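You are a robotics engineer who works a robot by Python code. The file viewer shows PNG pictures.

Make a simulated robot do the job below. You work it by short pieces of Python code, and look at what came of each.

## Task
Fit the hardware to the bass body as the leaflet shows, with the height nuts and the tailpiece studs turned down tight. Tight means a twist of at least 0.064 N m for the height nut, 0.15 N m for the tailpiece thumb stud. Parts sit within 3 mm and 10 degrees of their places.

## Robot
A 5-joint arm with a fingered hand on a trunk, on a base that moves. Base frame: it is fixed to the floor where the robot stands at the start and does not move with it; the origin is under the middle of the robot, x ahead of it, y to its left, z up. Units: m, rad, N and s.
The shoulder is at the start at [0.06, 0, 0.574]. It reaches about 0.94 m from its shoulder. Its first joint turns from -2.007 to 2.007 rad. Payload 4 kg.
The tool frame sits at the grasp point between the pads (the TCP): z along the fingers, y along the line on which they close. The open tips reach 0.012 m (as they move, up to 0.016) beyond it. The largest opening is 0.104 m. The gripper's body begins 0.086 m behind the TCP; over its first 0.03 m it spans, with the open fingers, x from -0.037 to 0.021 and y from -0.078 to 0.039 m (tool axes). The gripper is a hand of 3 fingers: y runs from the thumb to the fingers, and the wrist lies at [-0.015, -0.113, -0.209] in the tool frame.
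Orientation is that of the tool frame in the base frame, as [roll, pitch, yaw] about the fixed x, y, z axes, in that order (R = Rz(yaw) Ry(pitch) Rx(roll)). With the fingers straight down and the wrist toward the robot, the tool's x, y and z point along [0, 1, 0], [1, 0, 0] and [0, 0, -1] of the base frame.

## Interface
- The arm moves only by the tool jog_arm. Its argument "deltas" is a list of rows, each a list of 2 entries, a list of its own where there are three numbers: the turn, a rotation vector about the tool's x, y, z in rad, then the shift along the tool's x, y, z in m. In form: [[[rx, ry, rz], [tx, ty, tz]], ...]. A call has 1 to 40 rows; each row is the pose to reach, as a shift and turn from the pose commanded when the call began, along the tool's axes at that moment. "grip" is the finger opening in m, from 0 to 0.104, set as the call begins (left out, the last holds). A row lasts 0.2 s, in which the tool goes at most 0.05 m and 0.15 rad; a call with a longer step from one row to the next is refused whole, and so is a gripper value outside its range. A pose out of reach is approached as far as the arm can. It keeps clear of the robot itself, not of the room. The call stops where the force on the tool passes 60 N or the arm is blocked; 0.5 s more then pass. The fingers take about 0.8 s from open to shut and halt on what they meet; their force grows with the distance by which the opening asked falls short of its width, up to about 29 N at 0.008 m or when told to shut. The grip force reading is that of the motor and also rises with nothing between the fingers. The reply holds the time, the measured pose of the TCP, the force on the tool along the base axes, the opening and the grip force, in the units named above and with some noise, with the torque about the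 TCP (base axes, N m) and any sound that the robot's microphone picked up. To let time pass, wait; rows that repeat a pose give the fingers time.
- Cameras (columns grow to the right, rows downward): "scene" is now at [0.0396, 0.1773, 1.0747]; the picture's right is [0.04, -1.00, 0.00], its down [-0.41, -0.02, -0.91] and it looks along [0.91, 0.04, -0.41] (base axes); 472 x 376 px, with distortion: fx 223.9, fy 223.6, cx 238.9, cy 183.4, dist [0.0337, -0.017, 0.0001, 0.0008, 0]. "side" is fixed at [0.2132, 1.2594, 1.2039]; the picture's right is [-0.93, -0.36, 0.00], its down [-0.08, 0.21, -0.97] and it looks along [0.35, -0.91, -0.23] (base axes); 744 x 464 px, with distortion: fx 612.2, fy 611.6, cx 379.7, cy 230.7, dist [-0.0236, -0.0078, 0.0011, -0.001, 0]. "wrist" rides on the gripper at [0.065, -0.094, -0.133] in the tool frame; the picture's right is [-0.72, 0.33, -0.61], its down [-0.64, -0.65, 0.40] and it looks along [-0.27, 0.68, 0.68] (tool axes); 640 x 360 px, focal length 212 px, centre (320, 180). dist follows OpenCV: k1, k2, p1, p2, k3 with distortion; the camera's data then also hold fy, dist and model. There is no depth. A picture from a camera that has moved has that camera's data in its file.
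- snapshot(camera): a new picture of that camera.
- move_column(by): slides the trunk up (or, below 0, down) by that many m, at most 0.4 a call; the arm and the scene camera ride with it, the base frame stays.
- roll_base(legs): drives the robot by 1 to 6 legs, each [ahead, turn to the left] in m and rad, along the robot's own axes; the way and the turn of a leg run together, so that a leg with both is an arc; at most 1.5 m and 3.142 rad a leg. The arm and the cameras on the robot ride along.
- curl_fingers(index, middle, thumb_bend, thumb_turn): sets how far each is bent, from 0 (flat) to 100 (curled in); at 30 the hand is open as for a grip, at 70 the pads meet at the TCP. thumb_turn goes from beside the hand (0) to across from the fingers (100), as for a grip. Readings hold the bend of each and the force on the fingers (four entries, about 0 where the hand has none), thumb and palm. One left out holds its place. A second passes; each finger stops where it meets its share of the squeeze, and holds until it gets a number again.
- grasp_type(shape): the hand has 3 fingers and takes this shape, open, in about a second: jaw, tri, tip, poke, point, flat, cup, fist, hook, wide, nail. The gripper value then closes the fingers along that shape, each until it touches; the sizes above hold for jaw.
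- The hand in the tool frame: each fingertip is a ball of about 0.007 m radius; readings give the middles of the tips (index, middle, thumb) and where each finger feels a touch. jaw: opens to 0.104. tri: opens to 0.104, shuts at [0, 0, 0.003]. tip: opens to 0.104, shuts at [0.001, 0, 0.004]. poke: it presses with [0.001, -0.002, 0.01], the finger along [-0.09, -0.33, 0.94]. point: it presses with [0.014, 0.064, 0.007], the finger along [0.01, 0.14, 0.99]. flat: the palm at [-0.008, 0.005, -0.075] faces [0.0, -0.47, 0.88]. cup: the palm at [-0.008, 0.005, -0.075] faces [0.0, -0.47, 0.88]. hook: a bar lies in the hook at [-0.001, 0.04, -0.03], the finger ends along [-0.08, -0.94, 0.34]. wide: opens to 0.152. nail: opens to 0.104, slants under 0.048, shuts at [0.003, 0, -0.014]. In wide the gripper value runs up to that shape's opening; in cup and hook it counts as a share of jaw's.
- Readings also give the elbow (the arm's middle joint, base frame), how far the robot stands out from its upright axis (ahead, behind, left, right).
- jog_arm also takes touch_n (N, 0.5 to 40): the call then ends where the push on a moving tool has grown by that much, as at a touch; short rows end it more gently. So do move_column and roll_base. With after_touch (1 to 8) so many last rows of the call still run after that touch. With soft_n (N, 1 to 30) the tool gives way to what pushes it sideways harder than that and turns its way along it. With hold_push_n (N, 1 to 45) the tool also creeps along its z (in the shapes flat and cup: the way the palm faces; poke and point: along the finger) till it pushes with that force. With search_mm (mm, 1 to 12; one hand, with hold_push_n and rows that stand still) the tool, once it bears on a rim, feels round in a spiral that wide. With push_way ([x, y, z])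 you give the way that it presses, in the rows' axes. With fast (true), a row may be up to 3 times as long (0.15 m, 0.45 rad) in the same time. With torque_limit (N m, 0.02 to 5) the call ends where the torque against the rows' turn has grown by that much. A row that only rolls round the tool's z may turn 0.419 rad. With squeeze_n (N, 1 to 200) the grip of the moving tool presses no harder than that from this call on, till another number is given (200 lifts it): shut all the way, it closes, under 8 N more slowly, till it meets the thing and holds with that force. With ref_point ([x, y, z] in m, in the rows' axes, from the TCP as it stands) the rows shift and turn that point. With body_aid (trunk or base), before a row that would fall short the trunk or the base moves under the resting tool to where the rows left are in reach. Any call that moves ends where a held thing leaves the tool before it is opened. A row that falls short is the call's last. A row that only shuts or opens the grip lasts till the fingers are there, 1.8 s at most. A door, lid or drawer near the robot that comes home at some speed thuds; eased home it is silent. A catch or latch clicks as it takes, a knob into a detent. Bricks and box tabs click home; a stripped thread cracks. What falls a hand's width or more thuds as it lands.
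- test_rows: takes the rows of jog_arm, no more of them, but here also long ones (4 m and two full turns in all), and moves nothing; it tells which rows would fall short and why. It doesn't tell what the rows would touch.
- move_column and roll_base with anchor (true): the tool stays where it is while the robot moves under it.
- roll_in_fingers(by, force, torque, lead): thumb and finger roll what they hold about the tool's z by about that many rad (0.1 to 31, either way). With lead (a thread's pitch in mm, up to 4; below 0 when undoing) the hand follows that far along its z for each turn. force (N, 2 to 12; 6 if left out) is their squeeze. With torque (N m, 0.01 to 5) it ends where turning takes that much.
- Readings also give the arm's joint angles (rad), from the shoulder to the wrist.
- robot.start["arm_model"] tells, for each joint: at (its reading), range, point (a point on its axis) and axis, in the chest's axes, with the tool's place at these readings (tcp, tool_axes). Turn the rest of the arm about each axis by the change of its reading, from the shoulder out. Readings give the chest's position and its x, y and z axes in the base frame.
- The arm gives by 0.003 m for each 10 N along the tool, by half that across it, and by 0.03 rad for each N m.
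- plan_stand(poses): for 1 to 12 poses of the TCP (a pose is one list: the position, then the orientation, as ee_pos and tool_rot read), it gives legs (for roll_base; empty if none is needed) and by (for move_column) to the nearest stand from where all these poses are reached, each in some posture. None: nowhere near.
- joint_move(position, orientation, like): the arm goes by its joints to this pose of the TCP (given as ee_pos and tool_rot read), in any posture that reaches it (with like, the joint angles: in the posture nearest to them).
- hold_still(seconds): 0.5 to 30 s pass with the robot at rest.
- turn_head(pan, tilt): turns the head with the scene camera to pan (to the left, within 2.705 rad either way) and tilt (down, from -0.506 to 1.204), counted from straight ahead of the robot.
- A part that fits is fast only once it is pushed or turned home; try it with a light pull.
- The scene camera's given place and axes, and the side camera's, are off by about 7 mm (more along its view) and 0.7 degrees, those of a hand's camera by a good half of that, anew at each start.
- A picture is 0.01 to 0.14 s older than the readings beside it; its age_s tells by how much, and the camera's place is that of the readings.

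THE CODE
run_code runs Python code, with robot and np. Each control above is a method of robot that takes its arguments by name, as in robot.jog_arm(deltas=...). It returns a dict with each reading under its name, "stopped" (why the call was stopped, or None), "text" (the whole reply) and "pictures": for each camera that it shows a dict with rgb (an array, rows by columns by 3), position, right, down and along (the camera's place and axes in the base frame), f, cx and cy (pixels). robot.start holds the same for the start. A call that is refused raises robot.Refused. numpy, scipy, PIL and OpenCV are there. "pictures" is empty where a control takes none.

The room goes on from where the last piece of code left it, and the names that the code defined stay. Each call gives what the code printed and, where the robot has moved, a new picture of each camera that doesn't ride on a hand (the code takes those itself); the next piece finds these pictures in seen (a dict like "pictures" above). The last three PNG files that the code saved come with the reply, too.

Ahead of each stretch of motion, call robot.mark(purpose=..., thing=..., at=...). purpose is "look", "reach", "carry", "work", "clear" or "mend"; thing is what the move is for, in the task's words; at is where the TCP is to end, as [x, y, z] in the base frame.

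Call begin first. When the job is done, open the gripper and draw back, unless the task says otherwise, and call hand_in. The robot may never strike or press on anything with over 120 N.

Request:
begin()

```text
The code runs in /workdir/runs/start0.
t: 0.0
ee_pos: [0.1757, 0.377, 1.0213]
tool_rot: [2.643, -0.038, 2.784]
contact_force: [-0.2, -0.5, 0.6]
torque: [0.02, 0.05, -0.01]
finger_gap: 0.1037
grip_force: 0.2
shape: jaw
bend: [30.0, 30.0, 30.0, 97.0]
finger forces: [0.0, 0.0, 0.0, 0.0, 0.1, 0.0]
fingertips: [[0.0059, 0.0581, 0.0028], [-0.0105, 0.0586, 0.0041], [0.0005, -0.0587, 0.0021]]
joint angles: [-1.232, -0.311, 0.0, 1.239, 0.0, 1.068, 0.042]
elbow: [0.0363, -0.0648, 0.9106]
trunk travel left (down, up): [-0.087, 0.903]
robot x, y, heading: [-0.0008, -0.0001, 0.002]
stands out: [0.286, 0.286, 0.44, 0.326]
chest position: [-0.0001, -0.0, 0.5726]
chest axes: [[1.0, 0.0, 0.0], [0.0, 1.0, -0.0001], [0.0, 0.0001, 1.0]]
head pan, tilt: [0.044, 0.422]
at 0 s; pictures: scene, side
```

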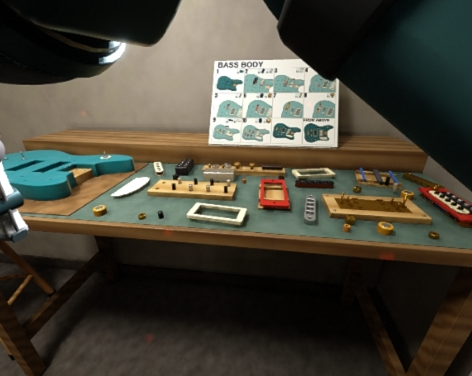

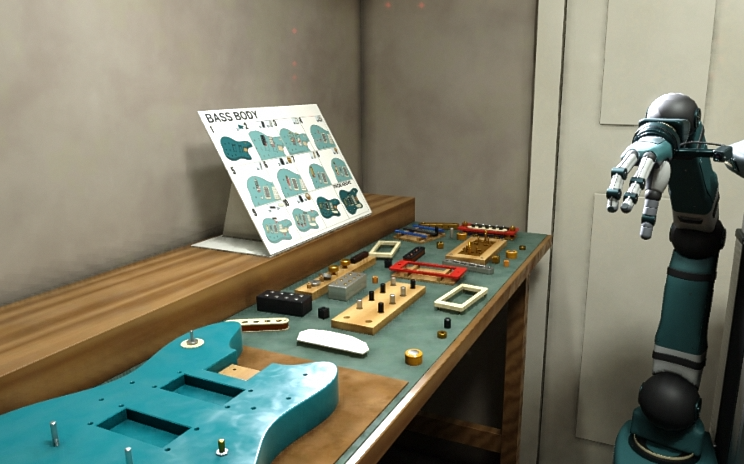

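```python
import numpy as np, cv2, json
from PIL import Image
print(robot.start.keys())
for k,v in robot.start.items():
    if k not in('pictures','text'): print(k,v)
for k,p in robot.start['pictures'].items():
    print(k,{a:(b if a!='rgb' else b.shape) for a,b in p.items()})
print([m for m in dir(robot) if not m.startswith('_')])
def save(rgb,name,box=None,s=1):
    im=Image.fromarray(np.asarray(rgb).astype(np.uint8))
    if box: im=im.crop(box)
    if s!=1: im=im.resize((int(im.width*s),int(im.height*s)),Image.LANCZOS)
    im.save(name)
P=robot.start['pictures']
save(P['scene']['rgb'],'a.png',(190,45,360,160),7)
save(P['side']['rgb'],'b.png',(180,90,400,270),5)
w=robot.snapshot(camera='wrist')
print(w['text'])
save(w['pictures']['wrist']['rgb'],'c.png',None,2)
```

```text
dict_keys(['stopped', 'text', 't', 'ee_pos', 'tool_rot', 'contact_force', 'torque', 'finger_gap', 'grip_force', 'shape', 'bend', 'finger forces', 'fingertips', 'joint angles', 'elbow', 'trunk travel left (down, up)', 'robot x, y, heading', 'stands out', 'chest position', 'chest axes', 'head pan, tilt', 'pictures', 'arm_model'])
stopped None
t 0.0
ee_pos [0.1757, 0.377, 1.0213]
tool_rot [2.643, -0.038, 2.784]
contact_force [-0.2, -0.5, 0.6]
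torque [0.02, 0.05, -0.01]
finger_gap 0.1037
grip_force 0.2
shape jaw
bend [30.0, 30.0, 30.0, 97.0]
finger forces [0.0, 0.0, 0.0, 0.0, 0.1, 0.0]
fingertips [[0.0059, 0.0581, 0.0028], [-0.0105, 0.0586, 0.0041], [0.0005, -0.0587, 0.0021]]
joint angles [-1.232, -0.311, 0.0, 1.239, 0.0, 1.068, 0.042]
elbow [0.0363, -0.0648, 0.9106]
trunk travel left (down, up) [-0.087, 0.903]
robot x, y, heading [-0.0008, -0.0001, 0.002]
stands out [0.286, 0.286, 0.44, 0.326]
chest position [-0.0001, -0.0, 0.5726]
chest axes [[1.0, 0.0, 0.0], [0.0, 1.0, -0.0001], [0.0, 0.0001, 1.0]]
head pan, tilt [0.044, 0.422]
arm_model {'at': [-1.2315, -0.30997, 0.0, 1.23918, 0.0, 1.06744, 0.04259], 'range': [[-1.95477, 1.95477], [-0.31416, 2.70526], [0.0, 0.0], [0.03491, 2.56563], [0.0, 0.0], [-2.00713, 2.00713], [-3.00197, 3.00197]], 'point': [[0.06, -0.0001, -0.0999], [0.06, -0.0001, 0.0001], [0.0497, -0.0294, 0.097], [0.0374, -0.0642, 0.3347], [0.0602, 0.0005, 0.4325], [0.1245, 0.1826, 0.5769], [0.1458, 0.2427, 0.5479]], 'axis': [[0.0, 0.0001, -1.0], [-0.943, 0.3329, 0.0001], [0.0, 0.0, 0.0], [-0.943, 0.3329, 0.0001], [0.0, 0.0, 0.0], [-0.943, 0.3329, 0.0001], [0.3031, 0.8588, -0.413]], 'slides': [False, False, False, False, False, False, False], 'tcp': [0.1755, 0.3768, 0.4481], 'tool_axes': [[-0.9363, 0.3492, 0.0388], [0.3242, 0.8163, 0.4781], [0.1352, 0.4602, -0.8774]]}
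scene {'position': array([0.0396, 0.1773, 1.0747]), 'right': array([ 4.360e-02, -9.991e-01,  1.000e-04]), 'down': array([-0.41  , -0.018 , -0.9119]), 'along': array([ 0.9111,  0.0397, -0.4103]), 'f': 223.9, 'cx': 238.9, 'cy': 183.4, 'fy': 223.6, 'dist': array([ 0.0337, -0.017 ,  0.0001,  0.0008,  0.    ]), 'model': 'radial', 'age_s': 0.018, 'rgb': (376, 472, 3)}
wrist {'position': array([0.0666, 0.2616, 1.0961]), 'right': array([ 0.6959, -0.2674,  0.6665]), 'down': array([ 0.4439, -0.5693, -0.6919]), 'along': array([ 0.5645,  0.7775, -0.2775]), 'f': 212.3, 'cx': 320.0, 'cy': 180.0, 'age_s': 0.024, 'rgb': (360, 640, 3)}
side {'position': array([0.2132, 1.2594, 1.2039]), 'right': array([-0.9345, -0.3558,  0.    ]), 'down': array([-0.0817,  0.2145, -0.9733]), 'along': array([ 0.3463, -0.9096, -0.2295]), 'f': 612.2, 'cx': 379.7, 'cy': 230.7, 'fy': 611.6, 'dist': array([-0.0236, -0.0078,  0.0011, -0.001 ,  0.    ]), 'model': 'radial', 'age_s': 0.028, 'rgb': (464, 744, 3)}
['Refused', 'start']
taken
at 0 s; pictures: a.png, b.png, c.png
```

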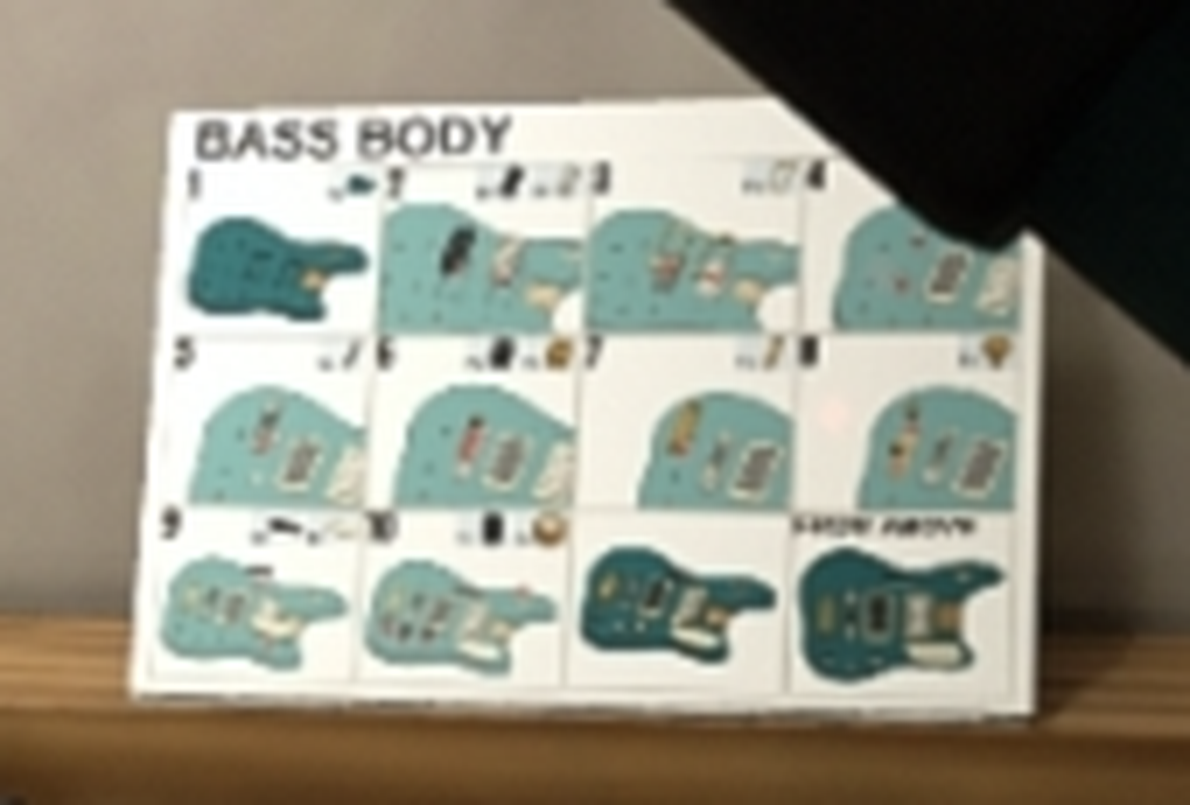

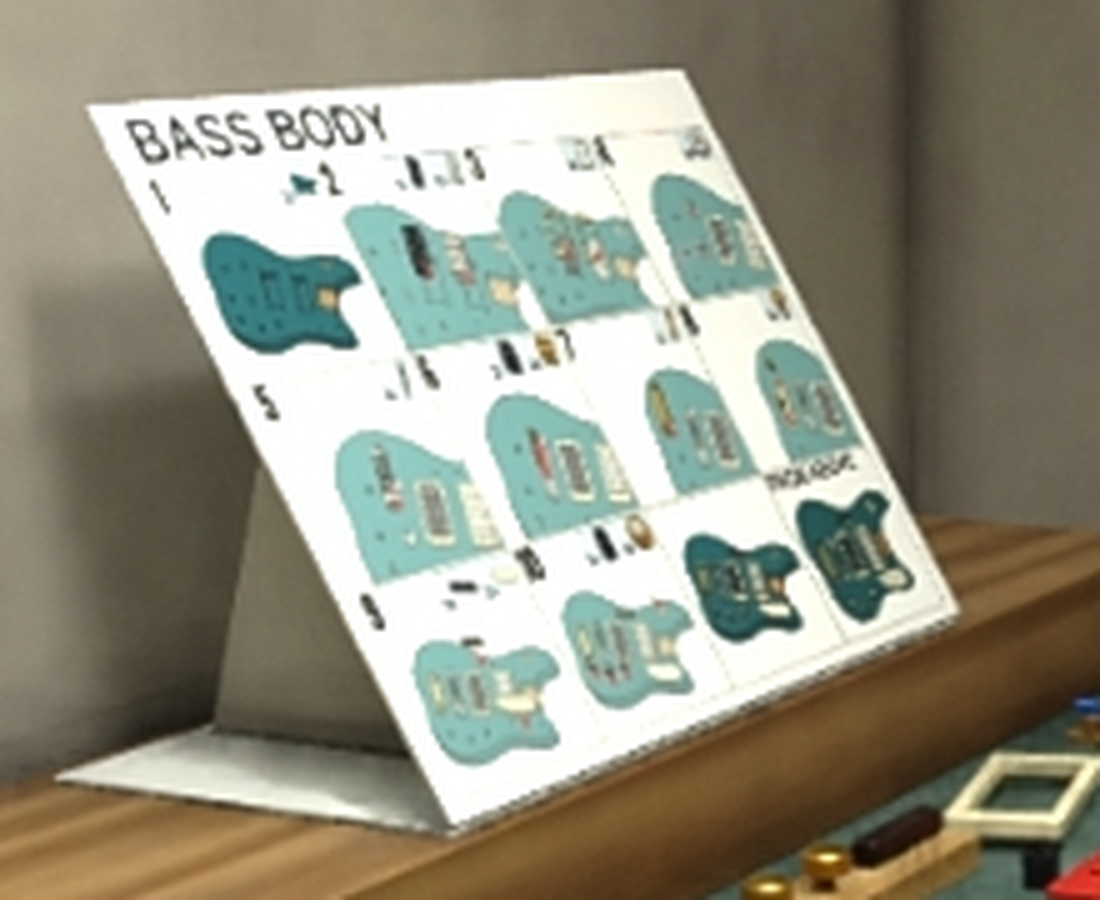

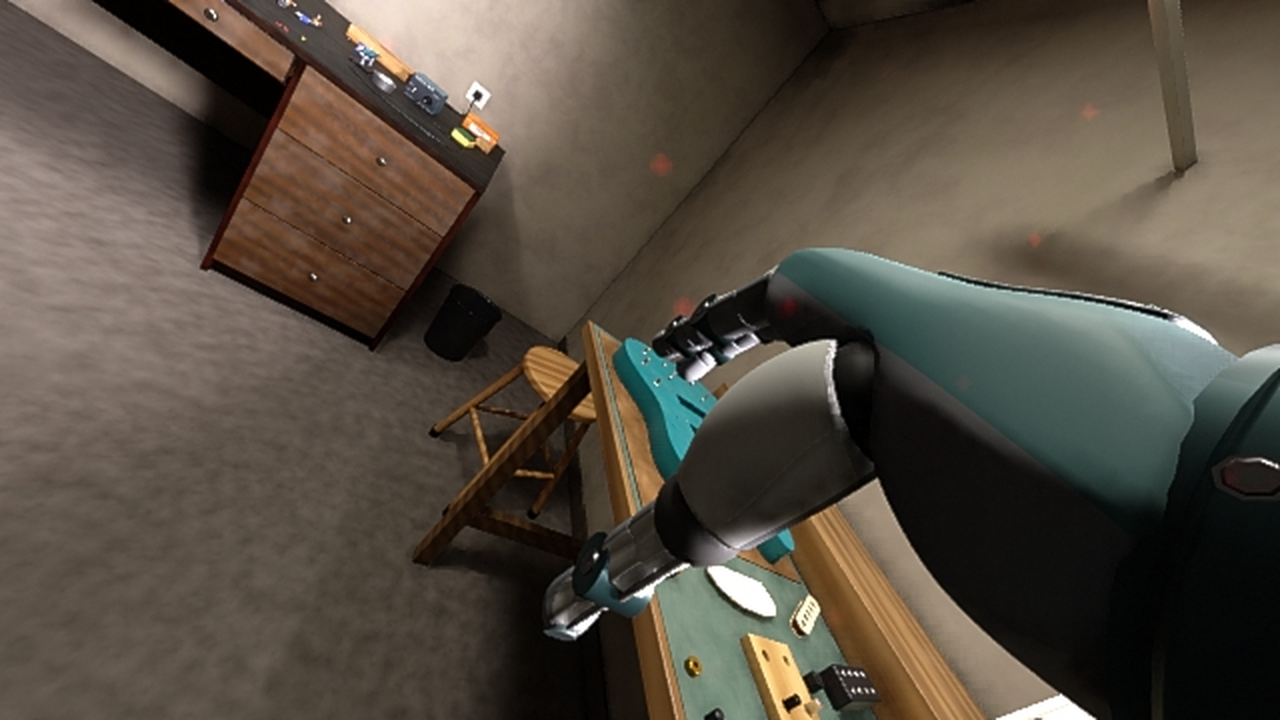

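```python
save(P['scene']['rgb'],'a.png',(0,130,250,260),6)
save(P['scene']['rgb'],'b.png',(230,130,472,260),6)
save(P['side']['rgb'],'c.png',(220,200,560,400),4.5)
```

```text
at 0 s; pictures: a.png, b.png, c.png
```

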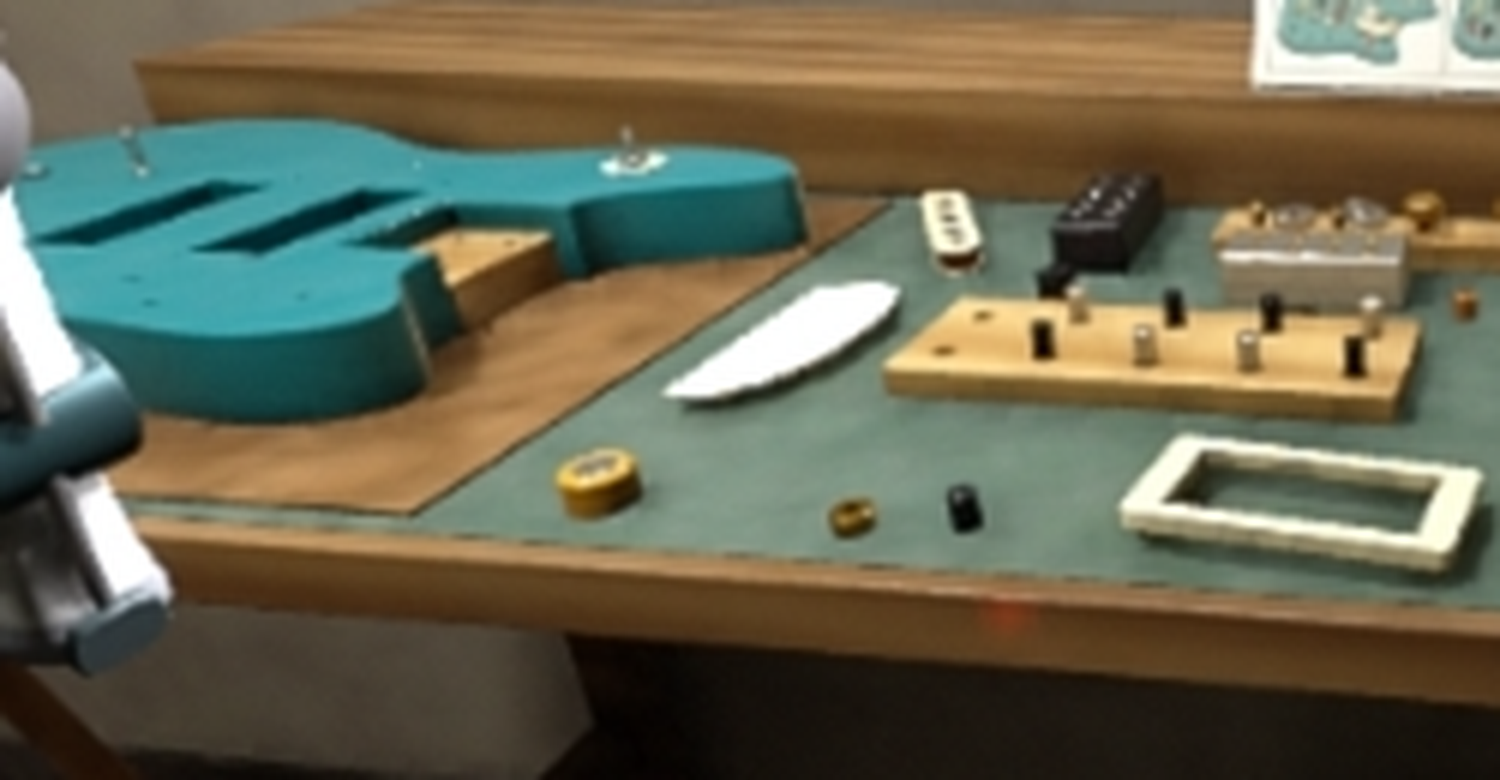

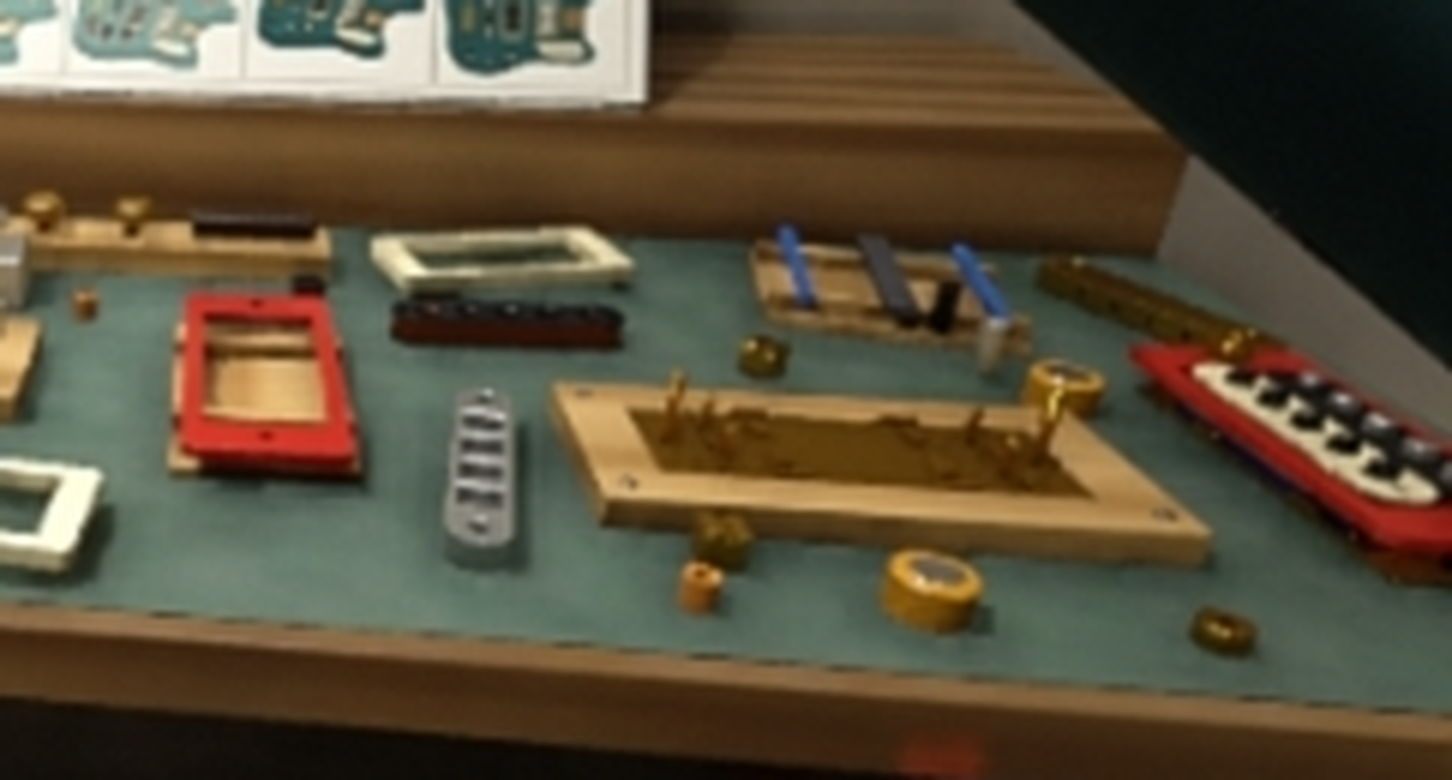

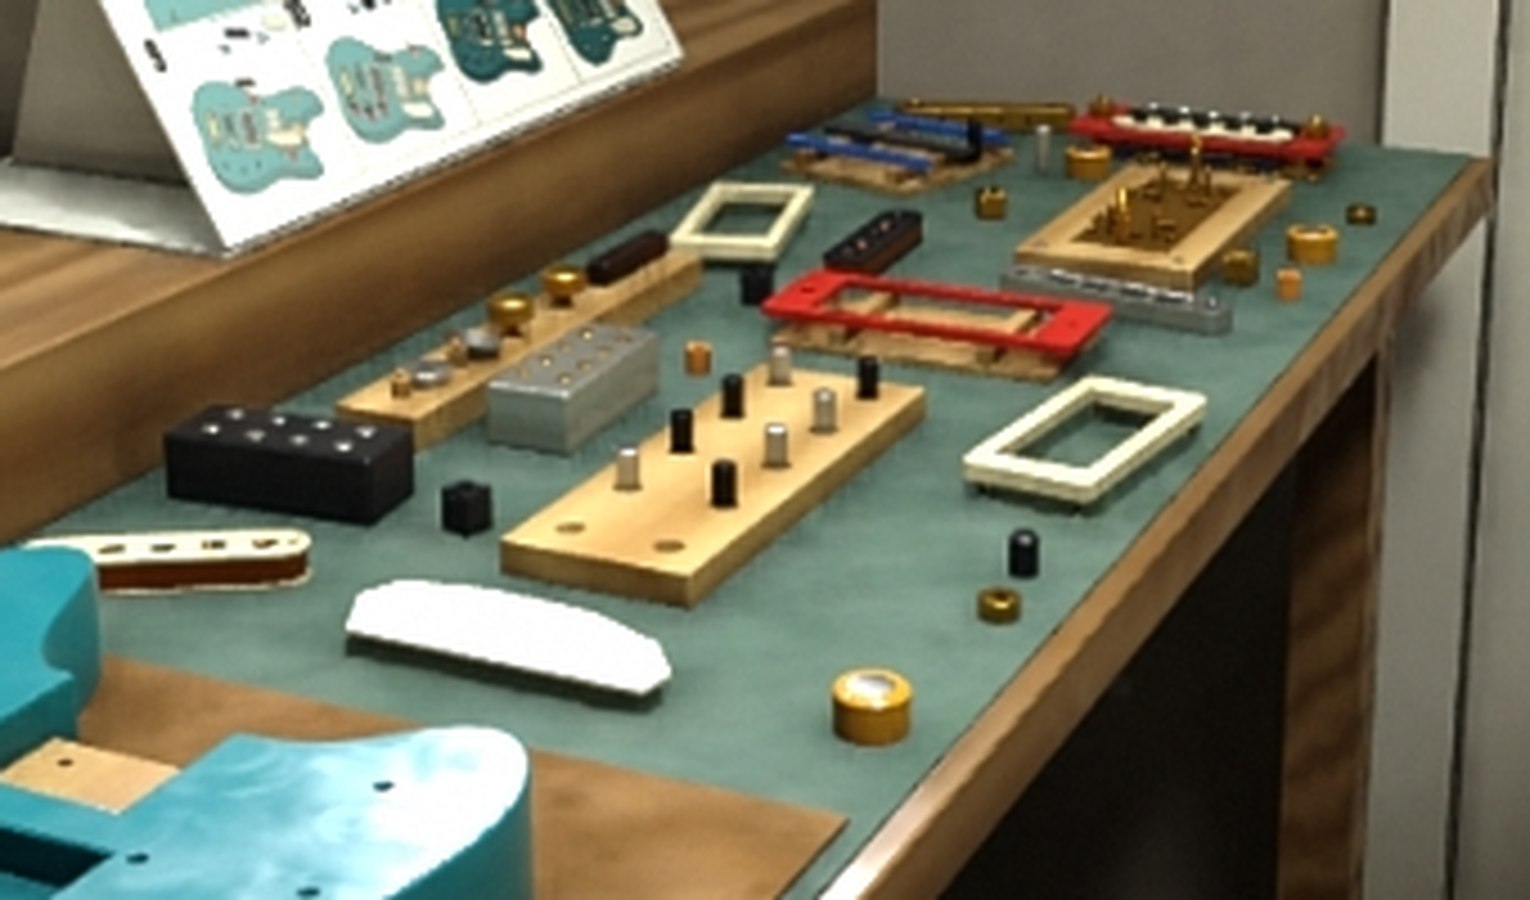

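```python
from scipy.spatial.transform import Rotation as Rot
np.set_printoptions(precision=4,suppress=True,linewidth=160)
def ray(p,u,v):
    K=np.array([[p['f'],0,p['cx']],[0,p.get('fy',p['f']),p['cy']],[0,0,1.]])
    d=np.array(p.get('dist',np.zeros(5)),float)
    x=cv2.undistortPoints(np.array([[[u,v]]],float),K,d)[0,0]
    r=np.array(p['right'])*x[0]+np.array(p['down'])*x[1]+np.array(p['along'])
    return np.array(p['position'],float),r/np.linalg.norm(r)
def onz(p,u,v,z):
    o,r=ray(p,u,v); return o+r*(z-o[2])/r[2]
def tri(*obs):
    A=np.zeros((3,3));b=np.zeros(3);R=[]
    for p,u,v in obs:
        o,r=ray(p,u,v);M=np.eye(3)-np.outer(r,r);A+=M;b+=M@o;R.append((o,M))
    x=np.linalg.solve(A,b)
    return x,[round(float(np.linalg.norm(M@(x-o))),4) for o,M in R]
def proj(p,X):
    X=np.atleast_2d(np.array(X,float))-np.array(p['position'])
    c=np.stack([X@np.array(p['right']),X@np.array(p['down']),X@np.array(p['along'])],1)
    x=c[:,0]/c[:,2];y=c[:,1]/c[:,2]
    k1,k2,p1,p2,k3=p.get('dist',np.zeros(5))
    r2=x*x+y*y;s=1+k1*r2+k2*r2**2+k3*r2**3
    xd=x*s+2*p1*x*y+p2*(r2+2*x*x);yd=y*s+p1*(r2+2*y*y)+2*p2*x*y
    return np.stack([p['f']*xd+p['cx'],p.get('fy',p['f'])*yd+p['cy']],1)
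S0,D0=P['scene'],P['side']
def sa(x,y): return (S0,x/6-.5,130+y/6-.5)
def sb(x,y): return (S0,230+x/6-.5,130+y/6-.5)
def sc(x,y): return (D0,220+x/4.5-.5,200+y/4.5-.5)
for n,a,b in [('knob1 top',sa(597,463),sc(872,688)),('nut',sa(853,508),sc(998,597)),('blacktip',sa(963,492),sc(1023,537)),('mat corner',sa(415,513),sc(850,820)),
 ('knob2',sb(935,568),sc(1312,235)),('nut2',sb(1224,622),sc(1361,210)),('board c',sa(885,362),sc(692,575)),('leaf BL',sa(1253,88),sc(230,250)),('leaf BR',sb(648,105),sc(685,55)),
 ('leafTL',(S0,190+170/7,45+110/7),(D0,180+88/5,90+105/5)),('switch',sa(632,160),(D0,192,342))]:
    print(n,*tri(a,b))
save(P['side']['rgb'],'c.png',(0,300,400,464),3.8)
```

```text
knob1 top [0.4508 0.4946 0.8343] [0.0052, 0.0052]
nut [0.4362 0.3966 0.8279] [0.006, 0.006]
blacktip [0.4377 0.3575 0.8349] [0.0064, 0.0064]
mat corner [0.4377 0.5549 0.8203] [0.0053, 0.0053]
knob2 [ 0.4057 -0.0791  0.8388] [0.006, 0.006]
nut2 [ 0.3917 -0.1559  0.8331] [0.007, 0.007]
board c [0.5381 0.4281 0.8337] [0.0053, 0.0053]
leaf BL [0.7875 0.3127 0.8919] [0.0088, 0.0088]
leaf BR [ 0.7521 -0.1049  0.8963] [0.0093, 0.0093]
leafTL [0.9394 0.303  1.1518] [0.0088, 0.0088]
switch [0.7183 0.6354 0.8637] [0.0068, 0.0068]
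at 0 s; pictures: c.png
```

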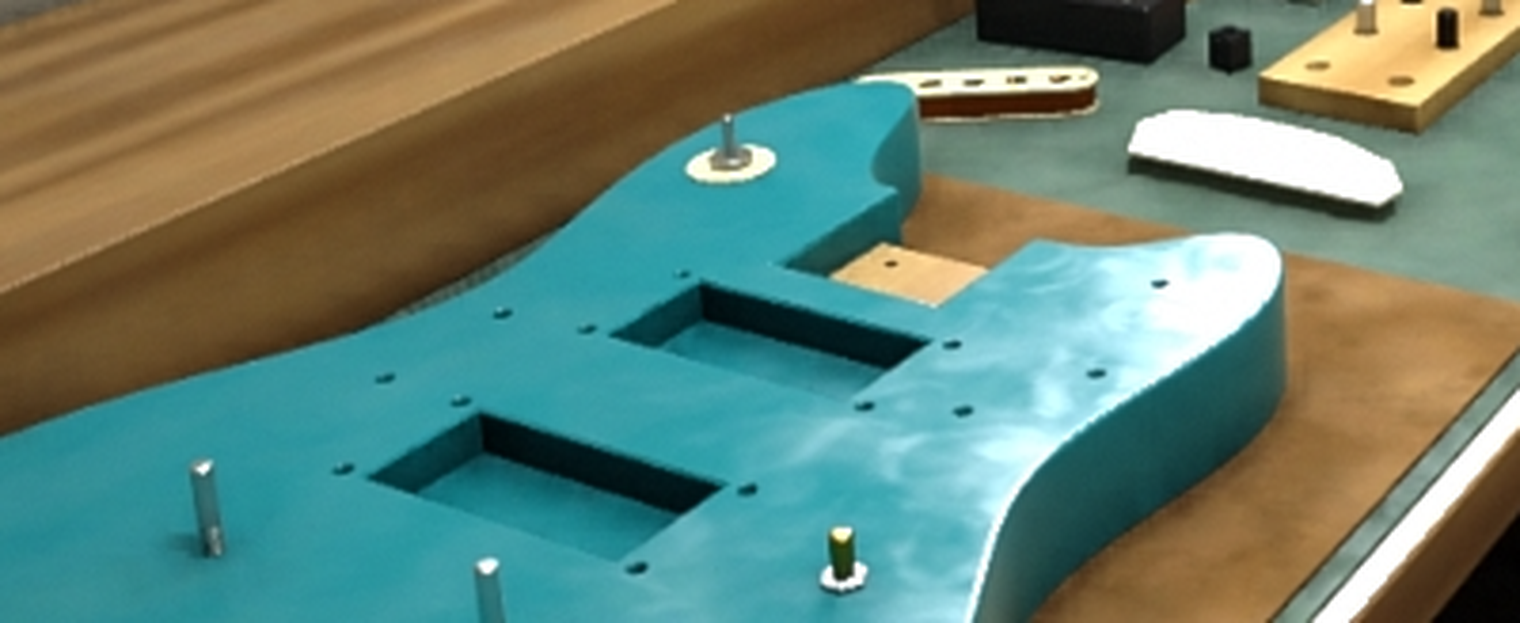

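```python
import time
AM=robot.start['arm_model']
JI=[0,1,3,5,6]
AX=np.array(AM['axis'])[JI]; AX/=np.linalg.norm(AX,axis=1)[:,None]; PT=np.array(AM['point'])[JI]; Q0=np.array(AM['at'])[JI]; RG=np.array(AM['range'])[JI]
U,_,Vt=np.linalg.svd(np.array(AM['tool_axes']).T); R0=U@Vt; T0=np.array(AM['tcp'])
def fk_chest(q,pts=False):
    R=np.eye(3);t=np.zeros(3);out=[]
    for i in range(5):
        out.append(R@PT[i]+t)
        Ri=Rot.from_rotvec(AX[i]*(q[i]-Q0[i])).as_matrix()
        t=R@(PT[i]-Ri@PT[i])+t; R=R@Ri
    return (R@T0+t,R@R0,out) if pts else (R@T0+t,R@R0)
print('roll axis in tool',R0.T@AX[4],'roll pt',R0.T@(PT[4]-T0),'wrist',R0.T@(PT[3]-T0))
p,R,o=fk_chest([0,0,0,0,0],True);print(p,R,o)
def RT(r): return Rot.from_euler('xyz',r['tool_rot']).as_matrix()
print(RT(robot.start),R0)
wp=robot.start['pictures']['wrist']
Rt=RT(robot.start)
print(Rt.T@(wp['position']-robot.start['ee_pos']),Rt.T@wp['right'],Rt.T@wp['down'],Rt.T@wp['along'])
save(P['side']['rgb'],'c.png',(540,60,744,464),2.5)
save(P['scene']['rgb'],'a.png',None,3)
for uv in [(0,217),(200,238),(472,267)]: print('edge',onz(S0,uv[0],uv[1]-8,0.82))
for uv in [(40,375),(410,372),(118,290),(352,303)]: print('floor',onz(S0,*uv,0))
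```

```text
roll axis in tool [0.     0.6018 0.7986] roll pt [-0.0151 -0.0714 -0.1533] wrist [-0.0151 -0.1135 -0.2093]
[0.0953 0.0148 0.9295] [[ 0.0001 -0.7986  0.6018]
 [ 1.      0.     -0.0002]
 [ 0.0002  0.6018  0.7986]] [array([ 0.06  , -0.0001, -0.0999]), array([ 0.06  , -0.0001,  0.0001]), array([ 0.0974, -0.0002,  0.3395]), array([ 0.06  , -0.0002,  0.6941]), array([ 0.0601, -0.0003,  0.7642])]
[[-0.9361  0.3244  0.1361]
 [ 0.3498  0.8163  0.4596]
 [ 0.038   0.4778 -0.8776]] [[-0.9363  0.3242  0.1352]
 [ 0.3491  0.8163  0.4602]
 [ 0.0388  0.4781 -0.8774]]
[ 0.0646 -0.0939 -0.1335] [-0.7196  0.326  -0.6131] [-0.6409 -0.6514  0.406 ] [-0.267   0.6852  0.6777]
edge [0.4461 0.7178 0.82  ]
edge [0.387  0.2661 0.82  ]
edge [ 0.3324 -0.1754  0.82  ]
floor [0.5169 0.9979 0.    ]
floor [ 0.5959 -0.4907  0.    ]
floor [0.9285 0.8999 0.    ]
floor [ 0.9036 -0.386   0.    ]
at 0 s; pictures: c.png, a.png
```

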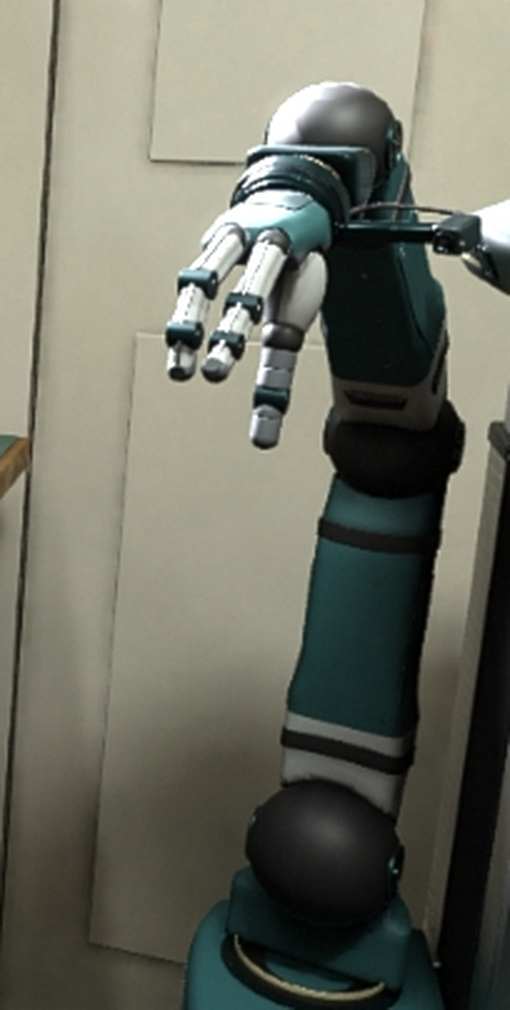

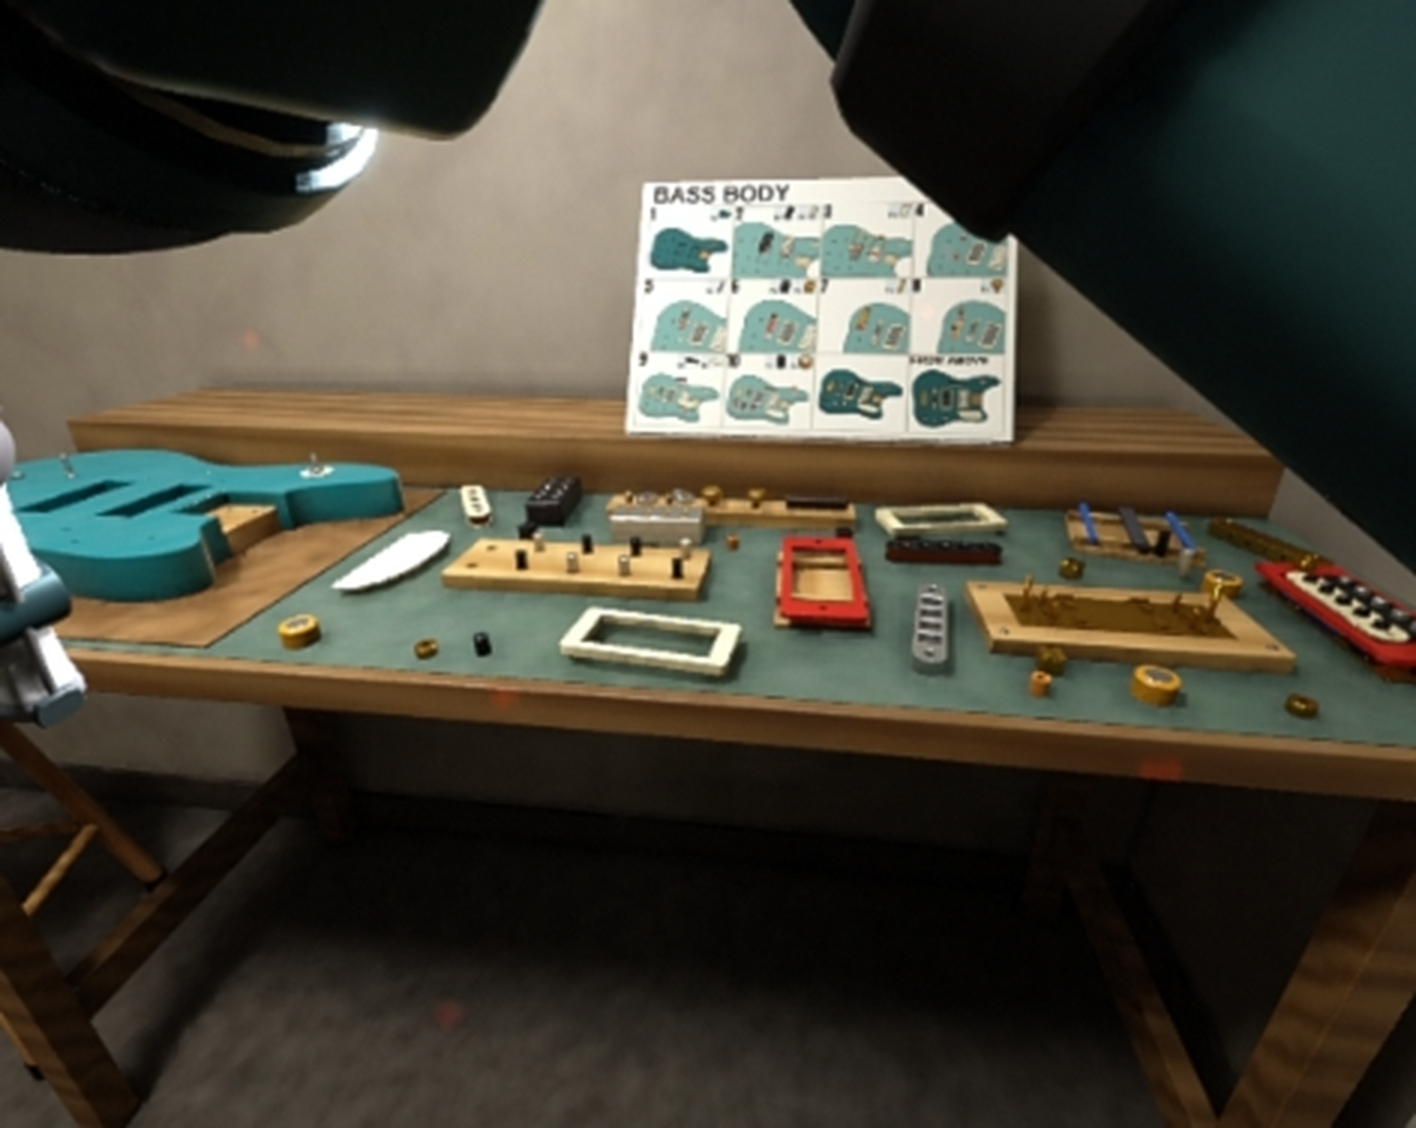

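```python
def ortho(p,x0,x1,y0,y1,z,res=0.001,grid=0.05,rgb=None):
    xs=np.arange(x1,x0,-res); ys=np.arange(y1,y0,-res)
    X,Y=np.meshgrid(xs,ys,indexing='ij')
    W=np.stack([X.ravel(),Y.ravel(),np.full(X.size,z)],1)
    uv=proj(p,W).astype(np.float32)
    uv[(W-p['position'])@np.array(p['along'])<0.01]=-100
    im=cv2.remap(np.asarray(p['rgb'] if rgb is None else rgb).astype(np.uint8),uv[:,0].reshape(X.shape),uv[:,1].reshape(X.shape),cv2.INTER_CUBIC)
    if grid:
        for g in np.arange(np.ceil(x0/grid),x1/grid)*grid:
            r=int(round((x1-g)/res)); cv2.line(im,(0,r),(12,r),(255,255,0),1); cv2.putText(im,'%.3f'%g,(14,r+4),0,0.4,(255,255,0),1)
            for h in np.arange(np.ceil(y0/grid),y1/grid)*grid:
                c=int(round((y1-h)/res)); cv2.circle(im,(c,r),1,(255,255,0),-1)
        for h in np.arange(np.ceil(y0/grid),y1/grid)*grid:
            c=int(round((y1-h)/res)); cv2.line(im,(c,0),(c,12),(255,255,0),1); cv2.putText(im,'%.2f'%h,(c-14,24),0,0.4,(255,255,0),1)
    return im
def avgshot(cam,n=4):
    ps=[robot.snapshot(camera=cam)['pictures'][cam] for i in range(n)]
    p=dict(ps[0]); p['rgb']=np.mean([q['rgb'].astype(float) for q in ps],0)
    for k in('position','right','down','along'): p[k]=np.mean([q[k] for q in ps],0)
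    return p
S0=avgshot('scene',6);D0=avgshot('side',6);W0=avgshot('wrist',3)
save(ortho(S0,0.3,0.9,-0.4,1.1,0.83),'a.png'); save(ortho(D0,0.3,0.9,-0.4,1.1,0.83),'b.png')
r=robot.test_rows(deltas=[[[0,0,0],[0,0,0.0]]]);print(r['text'])
print(robot.plan_stand(poses=[[0.68,0.42,0.85,np.pi,0,np.pi/2]]))
```

```text
every row is in reach
fingertips at the last pose, as now bent (base frame): [[0.189, 0.428, 1.047], [0.205, 0.423, 1.046], [0.157, 0.33, 0.992]]
{'stopped': None, 'text': 'legs: None\nby: None', 'legs': None, 'by': None, 'pictures': {}}
at 0 s; pictures: scene, side, a.png, b.png
```

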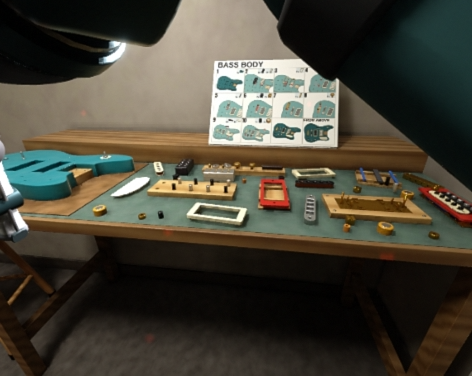

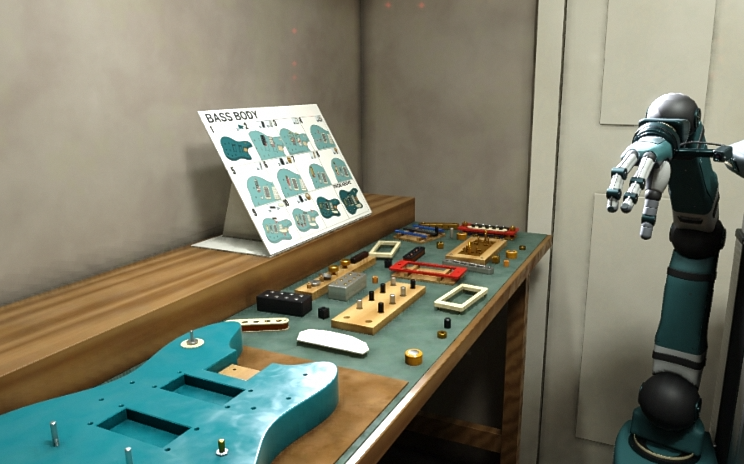

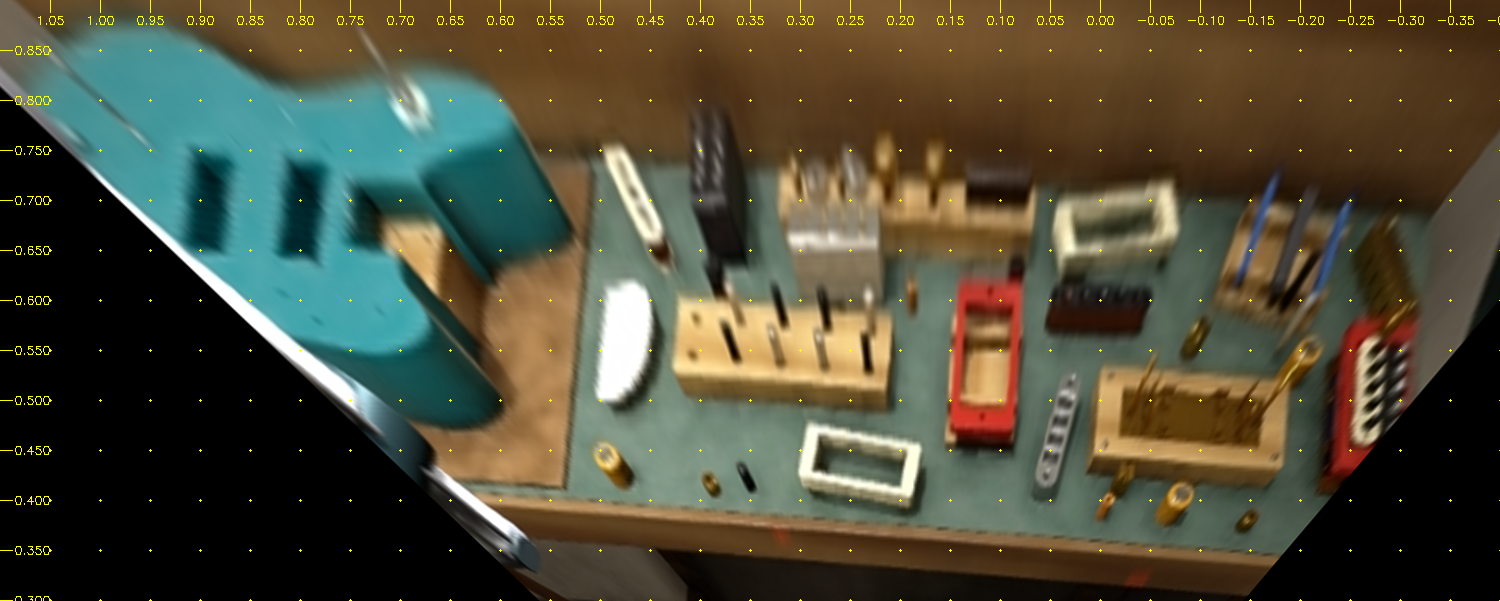

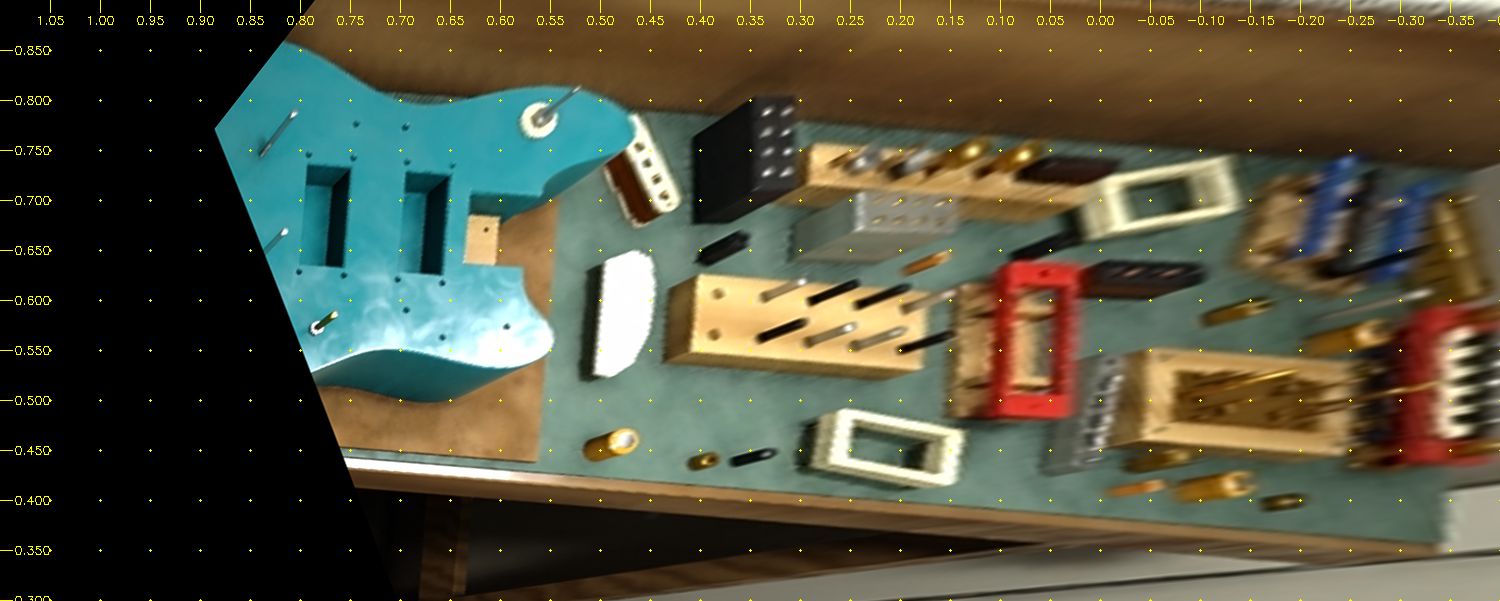

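```python
lib=r'''
import numpy as np, cv2, pickle
from PIL import Image
from scipy.spatial.transform import Rotation as Rot, Slerp
from scipy.optimize import least_squares, minimize
def Rz(a): return np.array([[np.cos(a),-np.sin(a),0],[np.sin(a),np.cos(a),0],[0,0,1.]])
def Rv(v): return Rot.from_rotvec(v).as_matrix()
def rv(R): return Rot.from_matrix(R).as_rotvec()
def fk(q,B,pts=False):
    o=fk_chest(q,True); Rb=Rz(B[2]); t=np.array([B[0],B[1],B[3]])
    if pts: return Rb@o[0]+t,Rb@o[1],[Rb@x+t for x in o[2]]
    return Rb@o[0]+t,Rb@o[1]
def baseof(r):
    c=r['chest position'];a=r['chest axes'][0]
    return np.array([c[0],c[1],np.arctan2(a[1],a[0]),c[2]])
def qof(r): return np.array(r['joint angles'])[JI]
CAMP=np.array([0.0646,-0.0939,-0.1335])
_M=np.array([[-0.7196,0.326,-0.6131],[-0.6409,-0.6514,0.406],[-0.267,0.6852,0.6777]]).T
_u,_s,_v=np.linalg.svd(_M); CAMR=_u@_v
def camat(p,R):
    C=R@CAMR
    return dict(position=p+R@CAMP,right=C[:,0],down=C[:,1],along=C[:,2],f=212.3,cx=320.,cy=180.)
'''
exec(lib)
mask=np.zeros((360,640),np.uint8)
cv2.fillPoly(mask,[(np.array([(645,345),(700,295),(770,265),(800,243),(1000,280),(1200,320),(1280,340),(1280,720),(1075,720),(950,620),(865,490),(740,565),(660,600),(570,648),(535,610),(580,530),(655,495),(690,410),(680,380)])/2).astype(np.int32)],1)
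free=(1-mask); free[0,:]=0;free[-1,:]=0;free[:,0]=0;free[:,-1]=0
DT=cv2.distanceTransform(free,cv2.DIST_L2,5)-cv2.distanceTransform(1-free,cv2.DIST_L2,5)
from scipy.ndimage import map_coordinates
def vis(uv):
    c=np.clip(uv,[0,0],[639,359]); return map_coordinates(DT,[c[:,1],c[:,0]],order=1)-np.linalg.norm(uv-c,axis=1)
LBL=np.array([0.7875,0.3127,0.892]);LBR=np.array([0.7521,-0.1049,0.894]);LTL=np.array([0.9394,0.303,1.1518])
Lu=LBR-LBL;Lv=LTL-LBL;Ln=np.cross(Lu,Lv);Ln/=np.linalg.norm(Ln);print(Ln)
HP=np.array([[0.006,0.066,0.01],[-0.011,0.066,0.01],[0,-0.066,0.01],[0,0.074,-0.04],[0,0.04,-0.09],[0.085,-0.094,-0.133],[-0.03,0,-0.1],[0,-0.07,-0.05]])
def lookcost(q,B,u0,u1,v0,v1,show=False):
    p,R=fk(q,B);c=camat(p,R)
    G=np.array([LBL+a*Lu+b*Lv for a in np.linspace(u0,u1,5) for b in np.linspace(v0,v1,5)])
    if ((G-c['position'])@c['along']).min()<0.03: return 100-((G-c['position'])@c['along']).min()*100
    uv=proj(c,G);J=np.stack([proj(c,G+Lu/np.linalg.norm(Lu)*1e-3)-uv,proj(c,G+Lv/np.linalg.norm(Lv)*1e-3)-uv],2)
    s=np.linalg.svd(J,compute_uv=False)[:,1]
    H=p+HP@R.T;d=((H-LBL)@Ln).min();zz=H[:,2].min()
    v=vis(uv).min()
    if show: print('res',s.min(),s.mean(),'vis',v,'clear',d,zz,'tcp',p,'cam',c['position'])
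    return -0.5*(s.min()+s.mean())+0.05*max(0,6-v)+30*max(0,0.06-d)+30*max(0,0.97-zz)+10*np.maximum(0,np.maximum(RG[:,0]+.05-q,q-RG[:,1]+.05)).sum()
B=np.array([0,0,0,0.973])
rng=np.random.default_rng(0)
t0=time.time()
for reg in [(0.02,0.98,0.03,0.9),(0.5,0.98,0.03,0.9),(0.02,0.5,0.03,0.9)]:
    res=[]
    for k in range(8):
        q=np.array([rng.uniform(-.5,.3),rng.uniform(.2,.8),rng.uniform(.5,1.5),rng.uniform(-.5,.8),rng.uniform(-2.5,2.5)])
        o=minimize(lookcost,q,args=(B,*reg),method='Nelder-Mead',options=dict(maxfev=500));res.append((o.fun,o.x))
    res.sort(key=lambda a:a[0])
    for f,x in res[:3]: print(reg,round(f,2),x);lookcost(x,B,*reg,show=True)
print(time.time()-t0)
```

```text
[-0.8596  0.0753  0.5054]
(0.02, 0.98, 0.03, 0.9) -0.71 [-0.0794  0.9536  0.0872  1.238  -0.786 ]
res 0.6591056307764358 0.7672491403775584 vis 6.828578472137451 clear 0.060000487272310415 1.1594670072324513 tcp [0.7999 0.0444 1.1704] cam [0.6453 0.0816 1.2446]
(0.02, 0.98, 0.03, 0.9) 1.05 [0.0127 0.1819 1.4293 0.7319 2.551 ]
res 0.2719095912884284 0.4442953722143715 vis -22.16752052307129 clear 0.15258198538101475 1.120332667923354 tcp [ 0.709  -0.0014  1.1858] cam [ 0.6134 -0.0568  1.3222]
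(0.02, 0.98, 0.03, 0.9) 1.52 [-0.104   0.3307  1.5988  0.347   0.697 ]
res 0.5294393355927233 0.7407272228784008 vis -37.20051193237305 clear 0.060024361401128996 1.0128746156943427 tcp [0.7115 0.1023 1.0266] cam [0.6127 0.1383 1.1671]
(0.5, 0.98, 0.03, 0.9) -0.75 [ 0.0279  0.2949  1.5768 -0.0614 -0.8701]
res 0.5712036556155027 0.923614774594427 vis 6.681942939758301 clear 0.07703656448571454 1.0990556308136574 tcp [ 0.764  -0.0371  1.1283] cam [0.5959 0.0134 1.1224]
(0.5, 0.98, 0.03, 0.9) -0.72 [-0.1973  0.2994  1.8632 -0.2148 -2.4107]
res 0.5367336187726496 0.9121245766110334 vis 6.002212047576904 clear 0.06689863775793611 0.985601436042197 tcp [0.7295 0.0982 1.0478] cam [0.5725 0.0214 1.0641]
(0.5, 0.98, 0.03, 0.9) -0.65 [ 0.1071  0.2591  1.8505 -0.4174 -0.6638]
res 0.45692452052644883 0.8479895102262596 vis 6.000033855438232 clear 0.08085558332560484 1.034230551047921 tcp [ 0.7309 -0.0822  1.0763] cam [ 0.5714 -0.0106  1.0607]
(0.02, 0.5, 0.03, 0.9) -0.77 [-0.0593  0.2969  2.0628 -0.4326  1.207 ]
res 0.7546028488031212 0.7908877280228133 vis 22.2721004486084 clear 0.060000364654398716 0.9700083578842145 tcp [0.6892 0.0756 0.9807] cam [0.5572 0.0858 1.096 ]
(0.02, 0.5, 0.03, 0.9) -0.75 [-0.1801  0.486   1.202   0.2398 -0.591 ]
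res 0.5872972639598129 0.9076046480674893 vis 6.020191192626953 clear 0.060008151422998035 1.0991133913736677 tcp [0.8046 0.1281 1.1337] cam [0.6332 0.1545 1.1612]
(0.02, 0.5, 0.03, 0.9) -0.7 [-0.0162  0.8827  0.0849  1.324  -0.3202]
res 0.6787859992592241 0.7138449619708723 vis 6.000150680541992 clear 0.09838179571540637 1.1865805854966882 tcp [0.7682 0.0145 1.2075] cam [0.6346 0.0754 1.3037]
7.73837947845459
at 0 s; pictures: none, as the robot has not moved
```

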